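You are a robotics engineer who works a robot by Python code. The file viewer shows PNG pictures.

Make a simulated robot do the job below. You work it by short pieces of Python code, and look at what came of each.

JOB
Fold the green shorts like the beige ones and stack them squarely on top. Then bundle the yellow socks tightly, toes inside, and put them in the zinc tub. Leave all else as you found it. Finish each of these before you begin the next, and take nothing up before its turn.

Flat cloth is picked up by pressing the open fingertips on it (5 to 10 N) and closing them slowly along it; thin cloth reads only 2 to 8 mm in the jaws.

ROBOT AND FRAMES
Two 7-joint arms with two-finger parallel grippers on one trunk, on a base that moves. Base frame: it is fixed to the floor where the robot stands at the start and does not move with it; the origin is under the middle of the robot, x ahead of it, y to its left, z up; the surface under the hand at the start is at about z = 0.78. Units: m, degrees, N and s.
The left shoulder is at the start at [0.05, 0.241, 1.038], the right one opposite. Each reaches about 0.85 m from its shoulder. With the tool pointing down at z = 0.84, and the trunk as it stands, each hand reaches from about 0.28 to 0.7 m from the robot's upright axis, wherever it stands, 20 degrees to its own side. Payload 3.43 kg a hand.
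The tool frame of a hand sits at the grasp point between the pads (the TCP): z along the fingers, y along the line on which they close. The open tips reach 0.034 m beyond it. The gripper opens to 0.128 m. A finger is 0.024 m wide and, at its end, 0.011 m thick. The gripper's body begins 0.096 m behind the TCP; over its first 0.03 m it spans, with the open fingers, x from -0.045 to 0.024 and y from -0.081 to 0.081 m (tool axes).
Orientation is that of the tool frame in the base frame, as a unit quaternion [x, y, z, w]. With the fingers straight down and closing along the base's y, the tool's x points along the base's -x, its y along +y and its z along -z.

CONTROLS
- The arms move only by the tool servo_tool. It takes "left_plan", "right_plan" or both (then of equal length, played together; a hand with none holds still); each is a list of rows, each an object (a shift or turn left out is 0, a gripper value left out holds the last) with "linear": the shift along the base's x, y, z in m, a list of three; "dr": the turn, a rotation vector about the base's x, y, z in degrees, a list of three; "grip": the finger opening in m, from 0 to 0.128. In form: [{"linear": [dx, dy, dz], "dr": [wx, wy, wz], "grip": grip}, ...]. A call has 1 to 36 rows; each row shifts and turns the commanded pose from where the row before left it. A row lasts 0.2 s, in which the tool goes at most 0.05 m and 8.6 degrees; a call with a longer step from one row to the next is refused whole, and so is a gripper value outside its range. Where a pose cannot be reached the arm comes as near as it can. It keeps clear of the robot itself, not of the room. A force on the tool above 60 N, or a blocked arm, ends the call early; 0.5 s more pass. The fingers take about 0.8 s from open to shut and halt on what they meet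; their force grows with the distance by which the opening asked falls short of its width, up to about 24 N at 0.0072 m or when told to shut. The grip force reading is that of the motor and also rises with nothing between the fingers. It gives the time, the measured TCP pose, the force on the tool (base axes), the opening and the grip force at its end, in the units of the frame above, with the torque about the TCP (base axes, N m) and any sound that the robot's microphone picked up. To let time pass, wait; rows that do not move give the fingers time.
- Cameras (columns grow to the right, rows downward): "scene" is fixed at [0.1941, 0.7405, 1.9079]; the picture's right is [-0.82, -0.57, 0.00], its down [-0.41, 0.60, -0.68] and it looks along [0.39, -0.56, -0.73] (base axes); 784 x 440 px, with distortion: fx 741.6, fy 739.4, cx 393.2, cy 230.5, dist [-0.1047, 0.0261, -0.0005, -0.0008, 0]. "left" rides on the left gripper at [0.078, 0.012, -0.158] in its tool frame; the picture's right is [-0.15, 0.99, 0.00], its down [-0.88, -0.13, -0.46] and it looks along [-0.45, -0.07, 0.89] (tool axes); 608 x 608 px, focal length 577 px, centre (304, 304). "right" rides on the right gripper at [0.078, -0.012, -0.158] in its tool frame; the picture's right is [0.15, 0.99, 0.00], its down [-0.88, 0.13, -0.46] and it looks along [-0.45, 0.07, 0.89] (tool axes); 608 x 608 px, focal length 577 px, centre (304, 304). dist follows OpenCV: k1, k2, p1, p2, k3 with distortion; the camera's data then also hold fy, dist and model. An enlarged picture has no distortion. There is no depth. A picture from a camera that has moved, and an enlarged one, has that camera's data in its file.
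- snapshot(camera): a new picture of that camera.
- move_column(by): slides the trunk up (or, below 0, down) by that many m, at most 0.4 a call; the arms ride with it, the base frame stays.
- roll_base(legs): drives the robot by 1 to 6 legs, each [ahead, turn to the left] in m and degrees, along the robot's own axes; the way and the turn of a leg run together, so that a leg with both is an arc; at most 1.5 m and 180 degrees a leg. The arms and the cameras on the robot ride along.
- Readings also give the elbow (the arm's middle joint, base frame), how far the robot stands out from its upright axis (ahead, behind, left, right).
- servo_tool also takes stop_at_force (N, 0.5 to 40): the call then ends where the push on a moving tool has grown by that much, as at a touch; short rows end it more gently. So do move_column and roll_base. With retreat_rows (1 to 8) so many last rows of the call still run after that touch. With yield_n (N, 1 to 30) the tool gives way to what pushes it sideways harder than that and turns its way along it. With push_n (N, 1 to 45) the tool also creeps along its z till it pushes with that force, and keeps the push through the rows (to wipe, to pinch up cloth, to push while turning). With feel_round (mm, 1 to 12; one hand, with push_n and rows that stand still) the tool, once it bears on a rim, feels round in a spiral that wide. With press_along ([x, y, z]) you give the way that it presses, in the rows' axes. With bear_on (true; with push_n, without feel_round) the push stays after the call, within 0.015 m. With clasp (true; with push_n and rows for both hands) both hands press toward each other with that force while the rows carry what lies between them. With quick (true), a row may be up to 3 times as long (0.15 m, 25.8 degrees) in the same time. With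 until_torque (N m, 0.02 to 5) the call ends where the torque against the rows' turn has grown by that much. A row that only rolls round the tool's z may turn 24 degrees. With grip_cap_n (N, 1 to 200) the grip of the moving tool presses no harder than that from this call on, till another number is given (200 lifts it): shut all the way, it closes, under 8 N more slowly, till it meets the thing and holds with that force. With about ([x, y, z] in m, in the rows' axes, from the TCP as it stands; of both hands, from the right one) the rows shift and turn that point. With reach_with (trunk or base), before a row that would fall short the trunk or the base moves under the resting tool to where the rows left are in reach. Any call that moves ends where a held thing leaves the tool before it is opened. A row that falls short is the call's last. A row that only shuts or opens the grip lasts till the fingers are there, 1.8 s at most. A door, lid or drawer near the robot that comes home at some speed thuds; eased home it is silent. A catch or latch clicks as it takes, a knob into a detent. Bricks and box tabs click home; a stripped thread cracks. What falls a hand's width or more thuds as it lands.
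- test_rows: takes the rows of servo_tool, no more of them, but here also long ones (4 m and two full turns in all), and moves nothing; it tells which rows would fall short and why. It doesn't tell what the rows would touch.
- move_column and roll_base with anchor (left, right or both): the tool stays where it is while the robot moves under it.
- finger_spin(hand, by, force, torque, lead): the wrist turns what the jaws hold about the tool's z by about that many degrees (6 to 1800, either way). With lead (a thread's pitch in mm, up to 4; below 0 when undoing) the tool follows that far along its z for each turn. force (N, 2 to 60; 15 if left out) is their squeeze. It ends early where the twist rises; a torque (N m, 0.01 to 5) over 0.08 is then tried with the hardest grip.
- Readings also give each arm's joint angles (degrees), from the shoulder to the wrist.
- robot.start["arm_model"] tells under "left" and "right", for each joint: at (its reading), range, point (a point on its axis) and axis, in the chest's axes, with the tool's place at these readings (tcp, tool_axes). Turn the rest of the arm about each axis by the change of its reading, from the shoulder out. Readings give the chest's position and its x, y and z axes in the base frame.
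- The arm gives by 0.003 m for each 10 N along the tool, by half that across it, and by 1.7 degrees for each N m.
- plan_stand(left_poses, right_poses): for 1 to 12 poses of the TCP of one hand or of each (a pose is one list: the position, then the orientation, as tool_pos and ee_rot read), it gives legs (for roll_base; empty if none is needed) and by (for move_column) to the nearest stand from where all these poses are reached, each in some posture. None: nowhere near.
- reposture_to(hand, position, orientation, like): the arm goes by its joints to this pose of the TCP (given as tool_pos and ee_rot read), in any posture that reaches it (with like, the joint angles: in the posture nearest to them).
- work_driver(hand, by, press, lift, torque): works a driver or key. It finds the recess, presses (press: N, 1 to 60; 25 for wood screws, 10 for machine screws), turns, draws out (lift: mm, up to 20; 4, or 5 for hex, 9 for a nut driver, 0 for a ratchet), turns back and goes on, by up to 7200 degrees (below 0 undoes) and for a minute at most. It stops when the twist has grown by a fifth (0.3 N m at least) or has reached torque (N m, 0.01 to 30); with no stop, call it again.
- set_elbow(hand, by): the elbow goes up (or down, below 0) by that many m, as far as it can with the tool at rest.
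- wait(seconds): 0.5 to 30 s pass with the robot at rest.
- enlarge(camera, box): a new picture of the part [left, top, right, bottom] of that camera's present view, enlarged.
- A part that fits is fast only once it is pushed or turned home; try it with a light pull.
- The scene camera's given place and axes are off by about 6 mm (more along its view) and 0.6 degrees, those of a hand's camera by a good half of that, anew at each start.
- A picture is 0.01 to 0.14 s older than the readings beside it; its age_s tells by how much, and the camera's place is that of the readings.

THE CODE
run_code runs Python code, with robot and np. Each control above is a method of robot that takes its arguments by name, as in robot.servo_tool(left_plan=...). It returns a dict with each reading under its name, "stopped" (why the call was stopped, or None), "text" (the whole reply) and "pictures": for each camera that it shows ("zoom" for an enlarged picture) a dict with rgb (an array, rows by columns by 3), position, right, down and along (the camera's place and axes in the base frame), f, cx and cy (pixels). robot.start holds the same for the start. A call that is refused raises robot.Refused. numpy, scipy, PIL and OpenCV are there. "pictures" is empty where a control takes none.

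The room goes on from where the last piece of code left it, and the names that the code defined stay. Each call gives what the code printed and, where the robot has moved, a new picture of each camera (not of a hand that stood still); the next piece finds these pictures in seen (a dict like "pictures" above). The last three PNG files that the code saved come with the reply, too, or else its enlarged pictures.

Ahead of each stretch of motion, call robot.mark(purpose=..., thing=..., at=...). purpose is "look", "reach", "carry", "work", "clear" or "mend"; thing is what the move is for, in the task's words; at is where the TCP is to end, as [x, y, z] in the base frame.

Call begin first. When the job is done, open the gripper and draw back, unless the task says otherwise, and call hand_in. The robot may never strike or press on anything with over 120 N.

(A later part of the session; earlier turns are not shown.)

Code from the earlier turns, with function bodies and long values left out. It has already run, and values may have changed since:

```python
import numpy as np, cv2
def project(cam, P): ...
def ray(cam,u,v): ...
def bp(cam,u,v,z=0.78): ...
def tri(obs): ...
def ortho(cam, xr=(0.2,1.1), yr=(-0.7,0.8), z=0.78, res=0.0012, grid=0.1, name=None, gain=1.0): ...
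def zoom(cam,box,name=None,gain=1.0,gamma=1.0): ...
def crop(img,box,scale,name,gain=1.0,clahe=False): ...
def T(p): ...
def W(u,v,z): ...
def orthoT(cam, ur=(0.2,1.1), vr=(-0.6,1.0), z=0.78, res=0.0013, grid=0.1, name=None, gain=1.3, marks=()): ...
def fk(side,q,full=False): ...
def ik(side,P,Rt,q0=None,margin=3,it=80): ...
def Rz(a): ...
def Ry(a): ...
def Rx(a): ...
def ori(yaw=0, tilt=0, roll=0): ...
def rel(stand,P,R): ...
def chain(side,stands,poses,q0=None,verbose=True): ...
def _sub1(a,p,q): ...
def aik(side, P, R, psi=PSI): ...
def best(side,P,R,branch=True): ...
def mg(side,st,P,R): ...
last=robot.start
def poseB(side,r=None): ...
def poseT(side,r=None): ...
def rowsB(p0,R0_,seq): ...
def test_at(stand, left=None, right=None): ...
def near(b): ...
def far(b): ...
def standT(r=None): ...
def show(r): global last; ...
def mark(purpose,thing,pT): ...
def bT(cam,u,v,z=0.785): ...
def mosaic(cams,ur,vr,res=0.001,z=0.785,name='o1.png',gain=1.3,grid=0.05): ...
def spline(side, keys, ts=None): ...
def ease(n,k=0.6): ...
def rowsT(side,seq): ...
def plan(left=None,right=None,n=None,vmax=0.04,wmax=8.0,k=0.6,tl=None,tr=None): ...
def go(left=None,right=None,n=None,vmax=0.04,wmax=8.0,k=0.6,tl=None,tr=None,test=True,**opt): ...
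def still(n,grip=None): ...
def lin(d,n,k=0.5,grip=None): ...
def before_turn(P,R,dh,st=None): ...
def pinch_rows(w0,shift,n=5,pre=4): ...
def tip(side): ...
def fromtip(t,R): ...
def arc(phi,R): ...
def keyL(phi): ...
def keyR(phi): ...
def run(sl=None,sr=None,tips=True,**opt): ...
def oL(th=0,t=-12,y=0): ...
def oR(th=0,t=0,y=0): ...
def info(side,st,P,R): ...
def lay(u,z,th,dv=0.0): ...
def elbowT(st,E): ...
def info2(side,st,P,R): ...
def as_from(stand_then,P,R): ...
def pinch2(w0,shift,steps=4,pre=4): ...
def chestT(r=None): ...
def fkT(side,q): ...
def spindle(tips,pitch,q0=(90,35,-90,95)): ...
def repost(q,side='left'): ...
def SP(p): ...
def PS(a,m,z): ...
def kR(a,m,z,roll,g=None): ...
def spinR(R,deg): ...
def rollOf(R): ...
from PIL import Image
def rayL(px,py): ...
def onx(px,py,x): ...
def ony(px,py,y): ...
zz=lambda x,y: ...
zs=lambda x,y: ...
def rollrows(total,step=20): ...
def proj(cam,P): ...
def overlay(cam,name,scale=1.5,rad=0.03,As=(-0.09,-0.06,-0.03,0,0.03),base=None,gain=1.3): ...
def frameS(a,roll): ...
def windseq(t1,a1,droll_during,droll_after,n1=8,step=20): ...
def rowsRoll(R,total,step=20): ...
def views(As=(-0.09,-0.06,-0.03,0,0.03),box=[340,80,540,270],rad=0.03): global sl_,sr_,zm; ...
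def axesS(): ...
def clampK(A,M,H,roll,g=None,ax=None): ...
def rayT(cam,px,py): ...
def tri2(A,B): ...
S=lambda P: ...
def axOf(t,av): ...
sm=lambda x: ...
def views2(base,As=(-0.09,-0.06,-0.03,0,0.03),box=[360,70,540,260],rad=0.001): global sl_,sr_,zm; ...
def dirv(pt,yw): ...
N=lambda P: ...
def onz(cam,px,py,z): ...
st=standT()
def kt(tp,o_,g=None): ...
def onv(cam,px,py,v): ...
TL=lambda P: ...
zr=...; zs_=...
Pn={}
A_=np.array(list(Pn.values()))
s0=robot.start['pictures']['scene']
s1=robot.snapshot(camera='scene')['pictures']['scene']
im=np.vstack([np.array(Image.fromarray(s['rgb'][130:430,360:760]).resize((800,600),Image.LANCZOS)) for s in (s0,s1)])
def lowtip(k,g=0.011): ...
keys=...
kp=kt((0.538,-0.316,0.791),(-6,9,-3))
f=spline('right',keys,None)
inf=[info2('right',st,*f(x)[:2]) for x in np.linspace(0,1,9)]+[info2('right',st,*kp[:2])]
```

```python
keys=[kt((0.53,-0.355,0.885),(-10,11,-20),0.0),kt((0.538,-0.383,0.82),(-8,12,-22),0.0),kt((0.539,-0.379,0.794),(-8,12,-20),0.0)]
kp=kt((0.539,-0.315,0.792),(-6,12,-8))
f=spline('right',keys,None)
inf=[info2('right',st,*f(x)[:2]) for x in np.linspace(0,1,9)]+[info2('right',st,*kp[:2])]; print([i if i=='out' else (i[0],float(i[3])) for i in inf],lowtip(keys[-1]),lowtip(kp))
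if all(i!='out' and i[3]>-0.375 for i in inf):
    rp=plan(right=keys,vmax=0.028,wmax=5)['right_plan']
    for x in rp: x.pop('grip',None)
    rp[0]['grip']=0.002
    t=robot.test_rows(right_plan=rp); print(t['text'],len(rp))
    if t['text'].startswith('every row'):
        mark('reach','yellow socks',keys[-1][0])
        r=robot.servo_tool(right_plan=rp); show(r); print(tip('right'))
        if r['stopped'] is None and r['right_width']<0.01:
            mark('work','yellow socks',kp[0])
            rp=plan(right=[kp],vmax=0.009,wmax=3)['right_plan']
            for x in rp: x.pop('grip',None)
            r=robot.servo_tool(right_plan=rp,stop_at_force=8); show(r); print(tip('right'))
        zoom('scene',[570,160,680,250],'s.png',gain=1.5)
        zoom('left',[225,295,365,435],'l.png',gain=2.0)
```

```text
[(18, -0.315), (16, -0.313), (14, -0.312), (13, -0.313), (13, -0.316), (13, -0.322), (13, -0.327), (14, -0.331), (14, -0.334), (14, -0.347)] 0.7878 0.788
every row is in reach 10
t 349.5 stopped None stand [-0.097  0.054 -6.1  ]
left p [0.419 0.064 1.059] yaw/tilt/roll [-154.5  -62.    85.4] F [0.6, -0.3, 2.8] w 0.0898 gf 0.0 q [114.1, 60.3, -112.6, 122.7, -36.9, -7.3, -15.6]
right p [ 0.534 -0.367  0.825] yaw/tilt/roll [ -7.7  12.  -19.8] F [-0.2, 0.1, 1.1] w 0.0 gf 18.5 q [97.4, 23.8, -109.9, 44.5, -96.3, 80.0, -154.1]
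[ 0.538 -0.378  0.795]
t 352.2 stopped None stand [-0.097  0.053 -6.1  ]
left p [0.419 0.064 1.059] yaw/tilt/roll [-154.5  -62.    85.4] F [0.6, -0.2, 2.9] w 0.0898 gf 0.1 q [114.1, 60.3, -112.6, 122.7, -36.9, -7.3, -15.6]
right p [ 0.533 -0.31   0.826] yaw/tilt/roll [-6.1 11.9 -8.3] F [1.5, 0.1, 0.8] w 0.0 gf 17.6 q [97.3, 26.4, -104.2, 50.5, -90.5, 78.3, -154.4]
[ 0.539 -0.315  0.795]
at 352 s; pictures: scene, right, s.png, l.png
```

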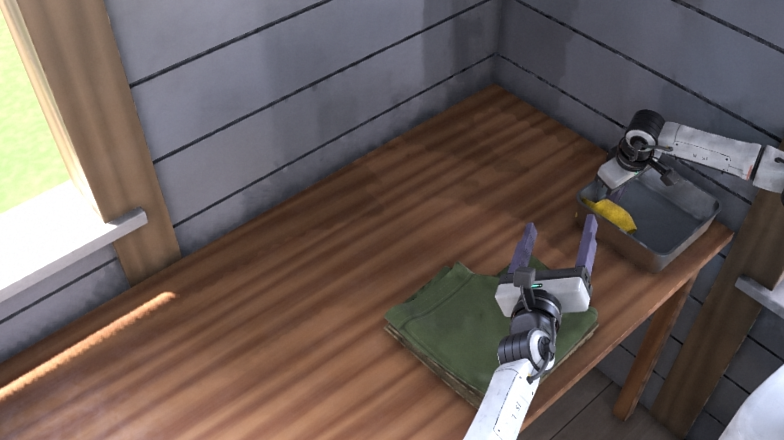

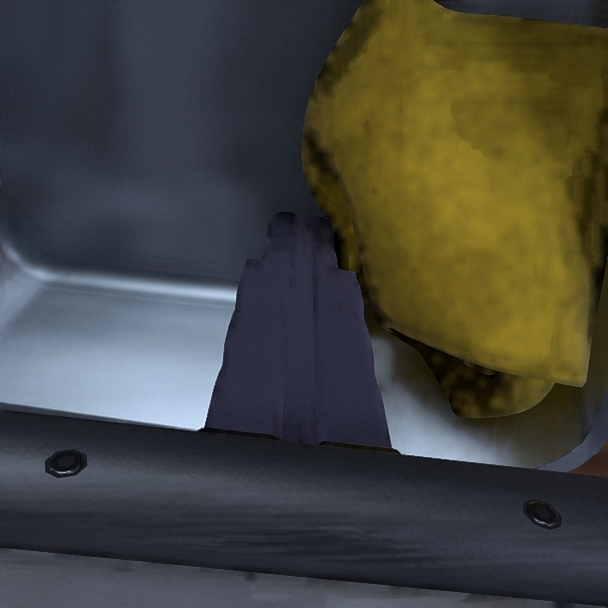

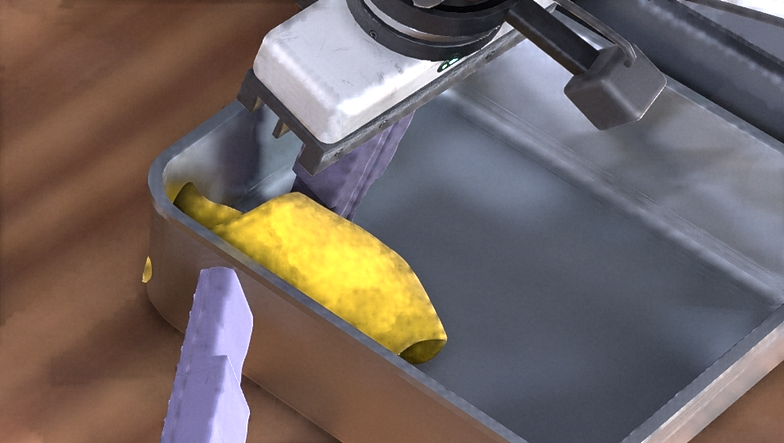

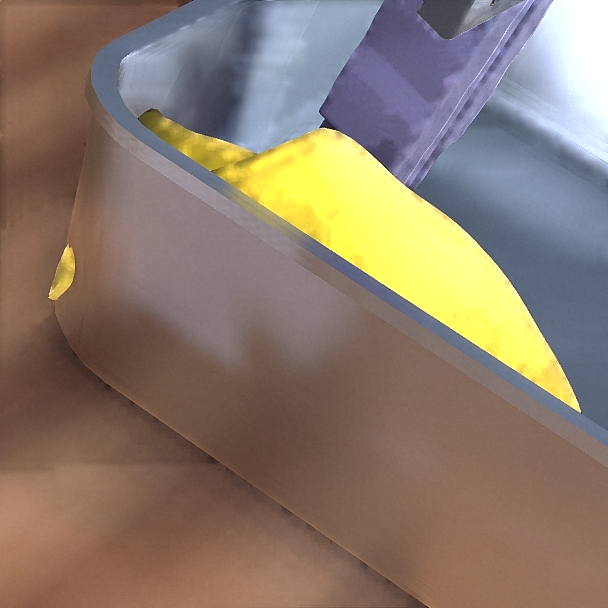

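```python
keys=[kt((0.537,-0.336,0.815),(-7,12,-11),0.0),kt((0.525,-0.32,0.89),(-10,10,-10),0.0),kt((0.495,-0.275,0.96),(-14,6,-6),0.128)]
f=spline('right',keys,None)
inf=[info2('right',st,*f(x)[:2]) for x in np.linspace(0,1,9)]; print([i if i=='out' else (i[0],float(i[3])) for i in inf])
if all(i!='out' and i[3]>-0.375 for i in inf):
    rp=plan(right=keys,vmax=0.025,wmax=5)['right_plan']
    for x in rp: x.pop('grip',None)
    rp[-4]['grip']=0.128
    mark('clear','yellow socks',keys[-1][0])
    r=robot.servo_tool(right_plan=rp); show(r); print(tip('right'))
    zs_=robot.enlarge(camera='scene',box=[570,165,660,245])['pictures']['zoom']; Image.fromarray(np.clip(zs_['rgb']*1.6,0,255).astype(np.uint8)).save('s.png')
    zl=robot.enlarge(camera='left',box=[225,295,365,435])['pictures']['zoom']; Image.fromarray(np.clip(zl['rgb']*2.0,0,255).astype(np.uint8)).save('l.png')
    zr=robot.enlarge(camera='right',box=[170,30,470,330])['pictures']['zoom']; Image.fromarray(np.clip(zr['rgb']*1.7,0,255).astype(np.uint8)).save('r.png')
```

```text
[(14, -0.346), (13, -0.347), (13, -0.344), (13, -0.339), (13, -0.333), (14, -0.327), (14, -0.321), (15, -0.316), (16, -0.312)]
t 355.1 stopped None stand [-0.097  0.053 -6.1  ]
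left p [0.419 0.064 1.059] yaw/tilt/roll [-154.5  -62.    85.4] F [1.9, -1.1, 3.0] w 0.0898 gf 0.1 q [114.1, 60.3, -112.6, 122.7, -36.9, -7.3, -15.6]
right p [ 0.493 -0.27   0.993] yaw/tilt/roll [-14.2   6.   -5.8] F [-0.2, 0.5, -0.3] w 0.1277 gf 0.0 q [111.9, 20.5, -99.0, 43.4, -83.2, 101.8, -150.2]
[ 0.495 -0.274  0.962]
at 355 s; pictures: scene, right, s.png, l.png, r.png
```

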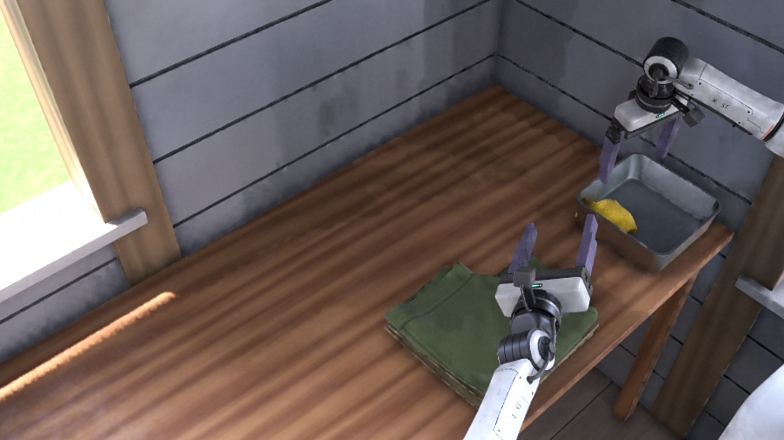

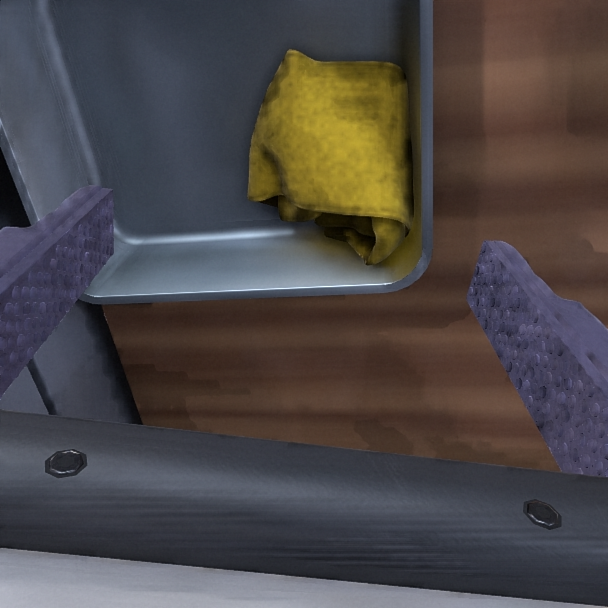

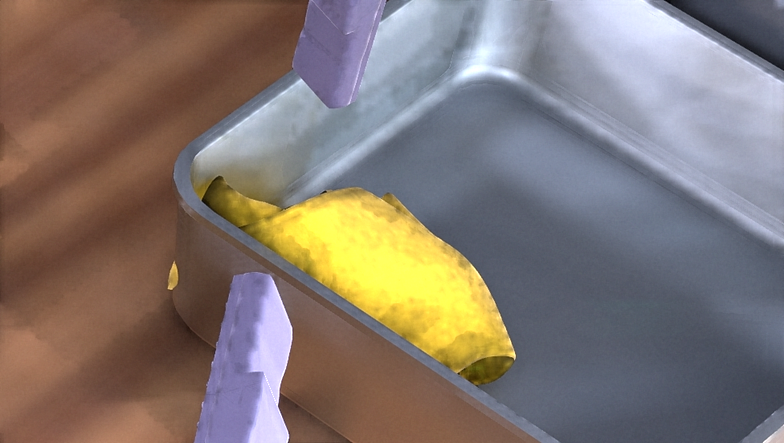

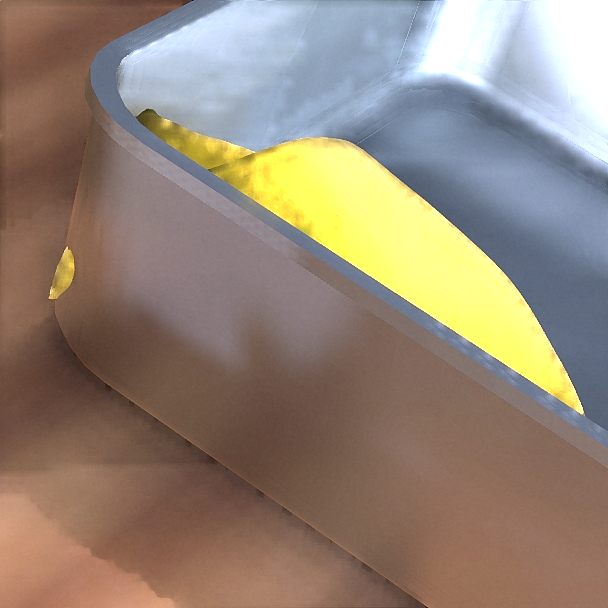

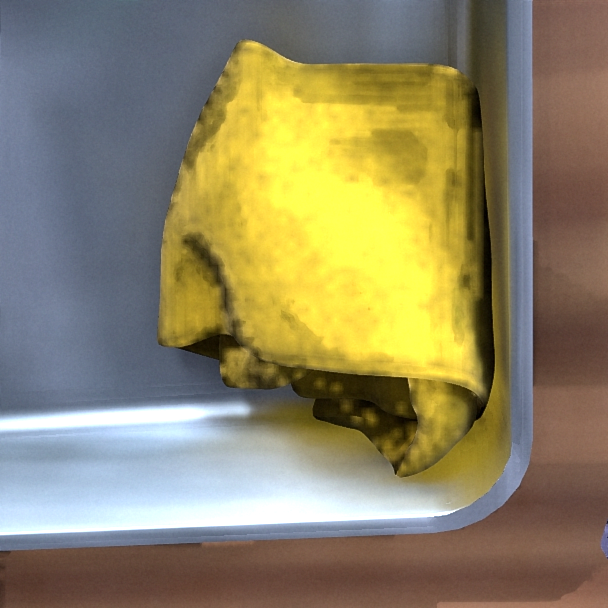

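```python
Pn={}
for n_,A_,B_ in (('near right',(zr,245,42),(zs_,514,357)),('far right',(zr,160,345),(zs_,390,194)),('cuff tip',(zr,400,475),(zs_,220,177))):
    P,e=tri2(A_,B_); Pn[n_]=P; print(n_,np.round(P,3),round(e,4))
for n_,p_,z_ in (('near left',(468,78),0.812),('left',(490,230),0.808),('far left',(482,415),0.805),('heel nub',(228,385),0.795),('right',(175,200),0.798)):
    Pn[n_]=onz(zr,*p_,z_); print(n_,np.round(Pn[n_],3))
P,e=tri2((zl,55,292),(zs_,170,287)); print('speck',np.round(P,3),round(e,4)); Pn['speck']=P
A_=np.array(list(Pn.values())); print('extent',np.round(np.ptp(A_,axis=0),3))
D=sorted([(round(np.linalg.norm(Pn[i]-Pn[j]),3),i,j) for i in Pn for j in Pn if i<j])[::-1]; print(D[:4])
b0=robot.snapshot(camera='right')['pictures']['right']['rgb'].astype(int)
robot.wait(seconds=2.0)
b1=robot.snapshot(camera='right')['pictures']['right']['rgb'].astype(int)
yel=lambda b:(b[...,0]>b[...,2]+45)&(b[...,1]>b[...,2]+35)
print(yel(b0).sum(),yel(b1).sum(),(yel(b0)^yel(b1)).sum())
zoom('scene',[370,230,620,430],'s.png',gain=1.3)
```

```text
near right [ 0.451 -0.294  0.8  ] 0.001
far right [ 0.538 -0.334  0.796] 0.0001
cuff tip [ 0.57  -0.258  0.831] 0.001
near left [ 0.463 -0.235  0.812]
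left [ 0.505 -0.229  0.808]
far left [ 0.564 -0.233  0.805]
heel nub [ 0.554 -0.314  0.795]
right [ 0.492 -0.321  0.798]
speck [ 0.563 -0.227  0.799] 0.0051
extent [0.119 0.107 0.036]
[(np.float64(0.131), 'near right', 'speck'), (np.float64(0.129), 'far left', 'near right'), (np.float64(0.128), 'cuff tip', 'near right'), (np.float64(0.125), 'far right', 'near left')]
22683 23110 567
at 357 s; pictures: scene, s.png
```

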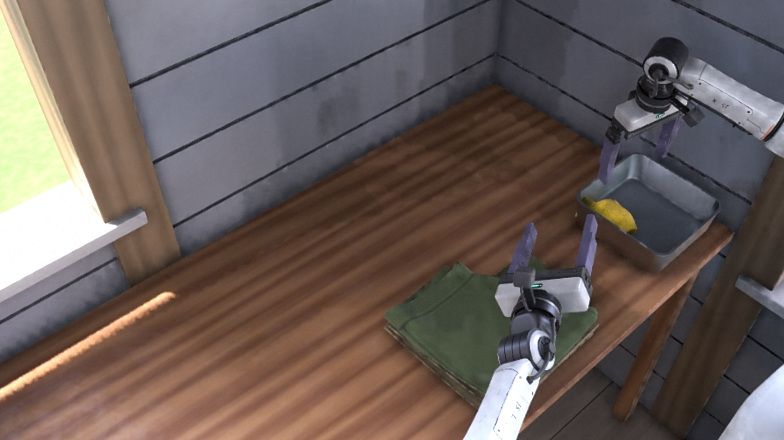

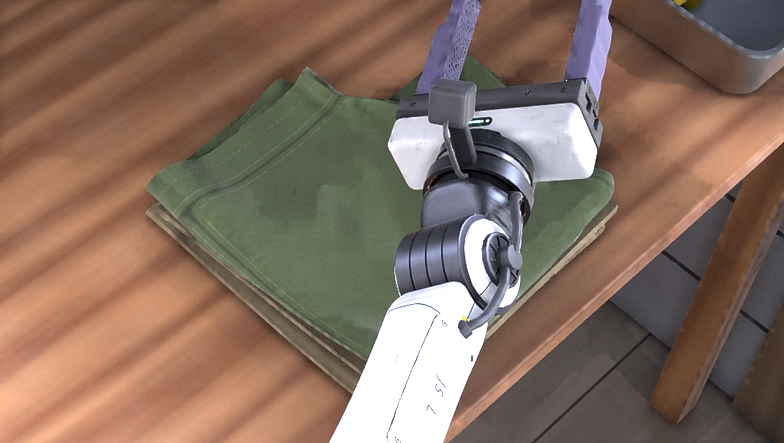

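Request:
hand_in()

```text
Handed in.
```

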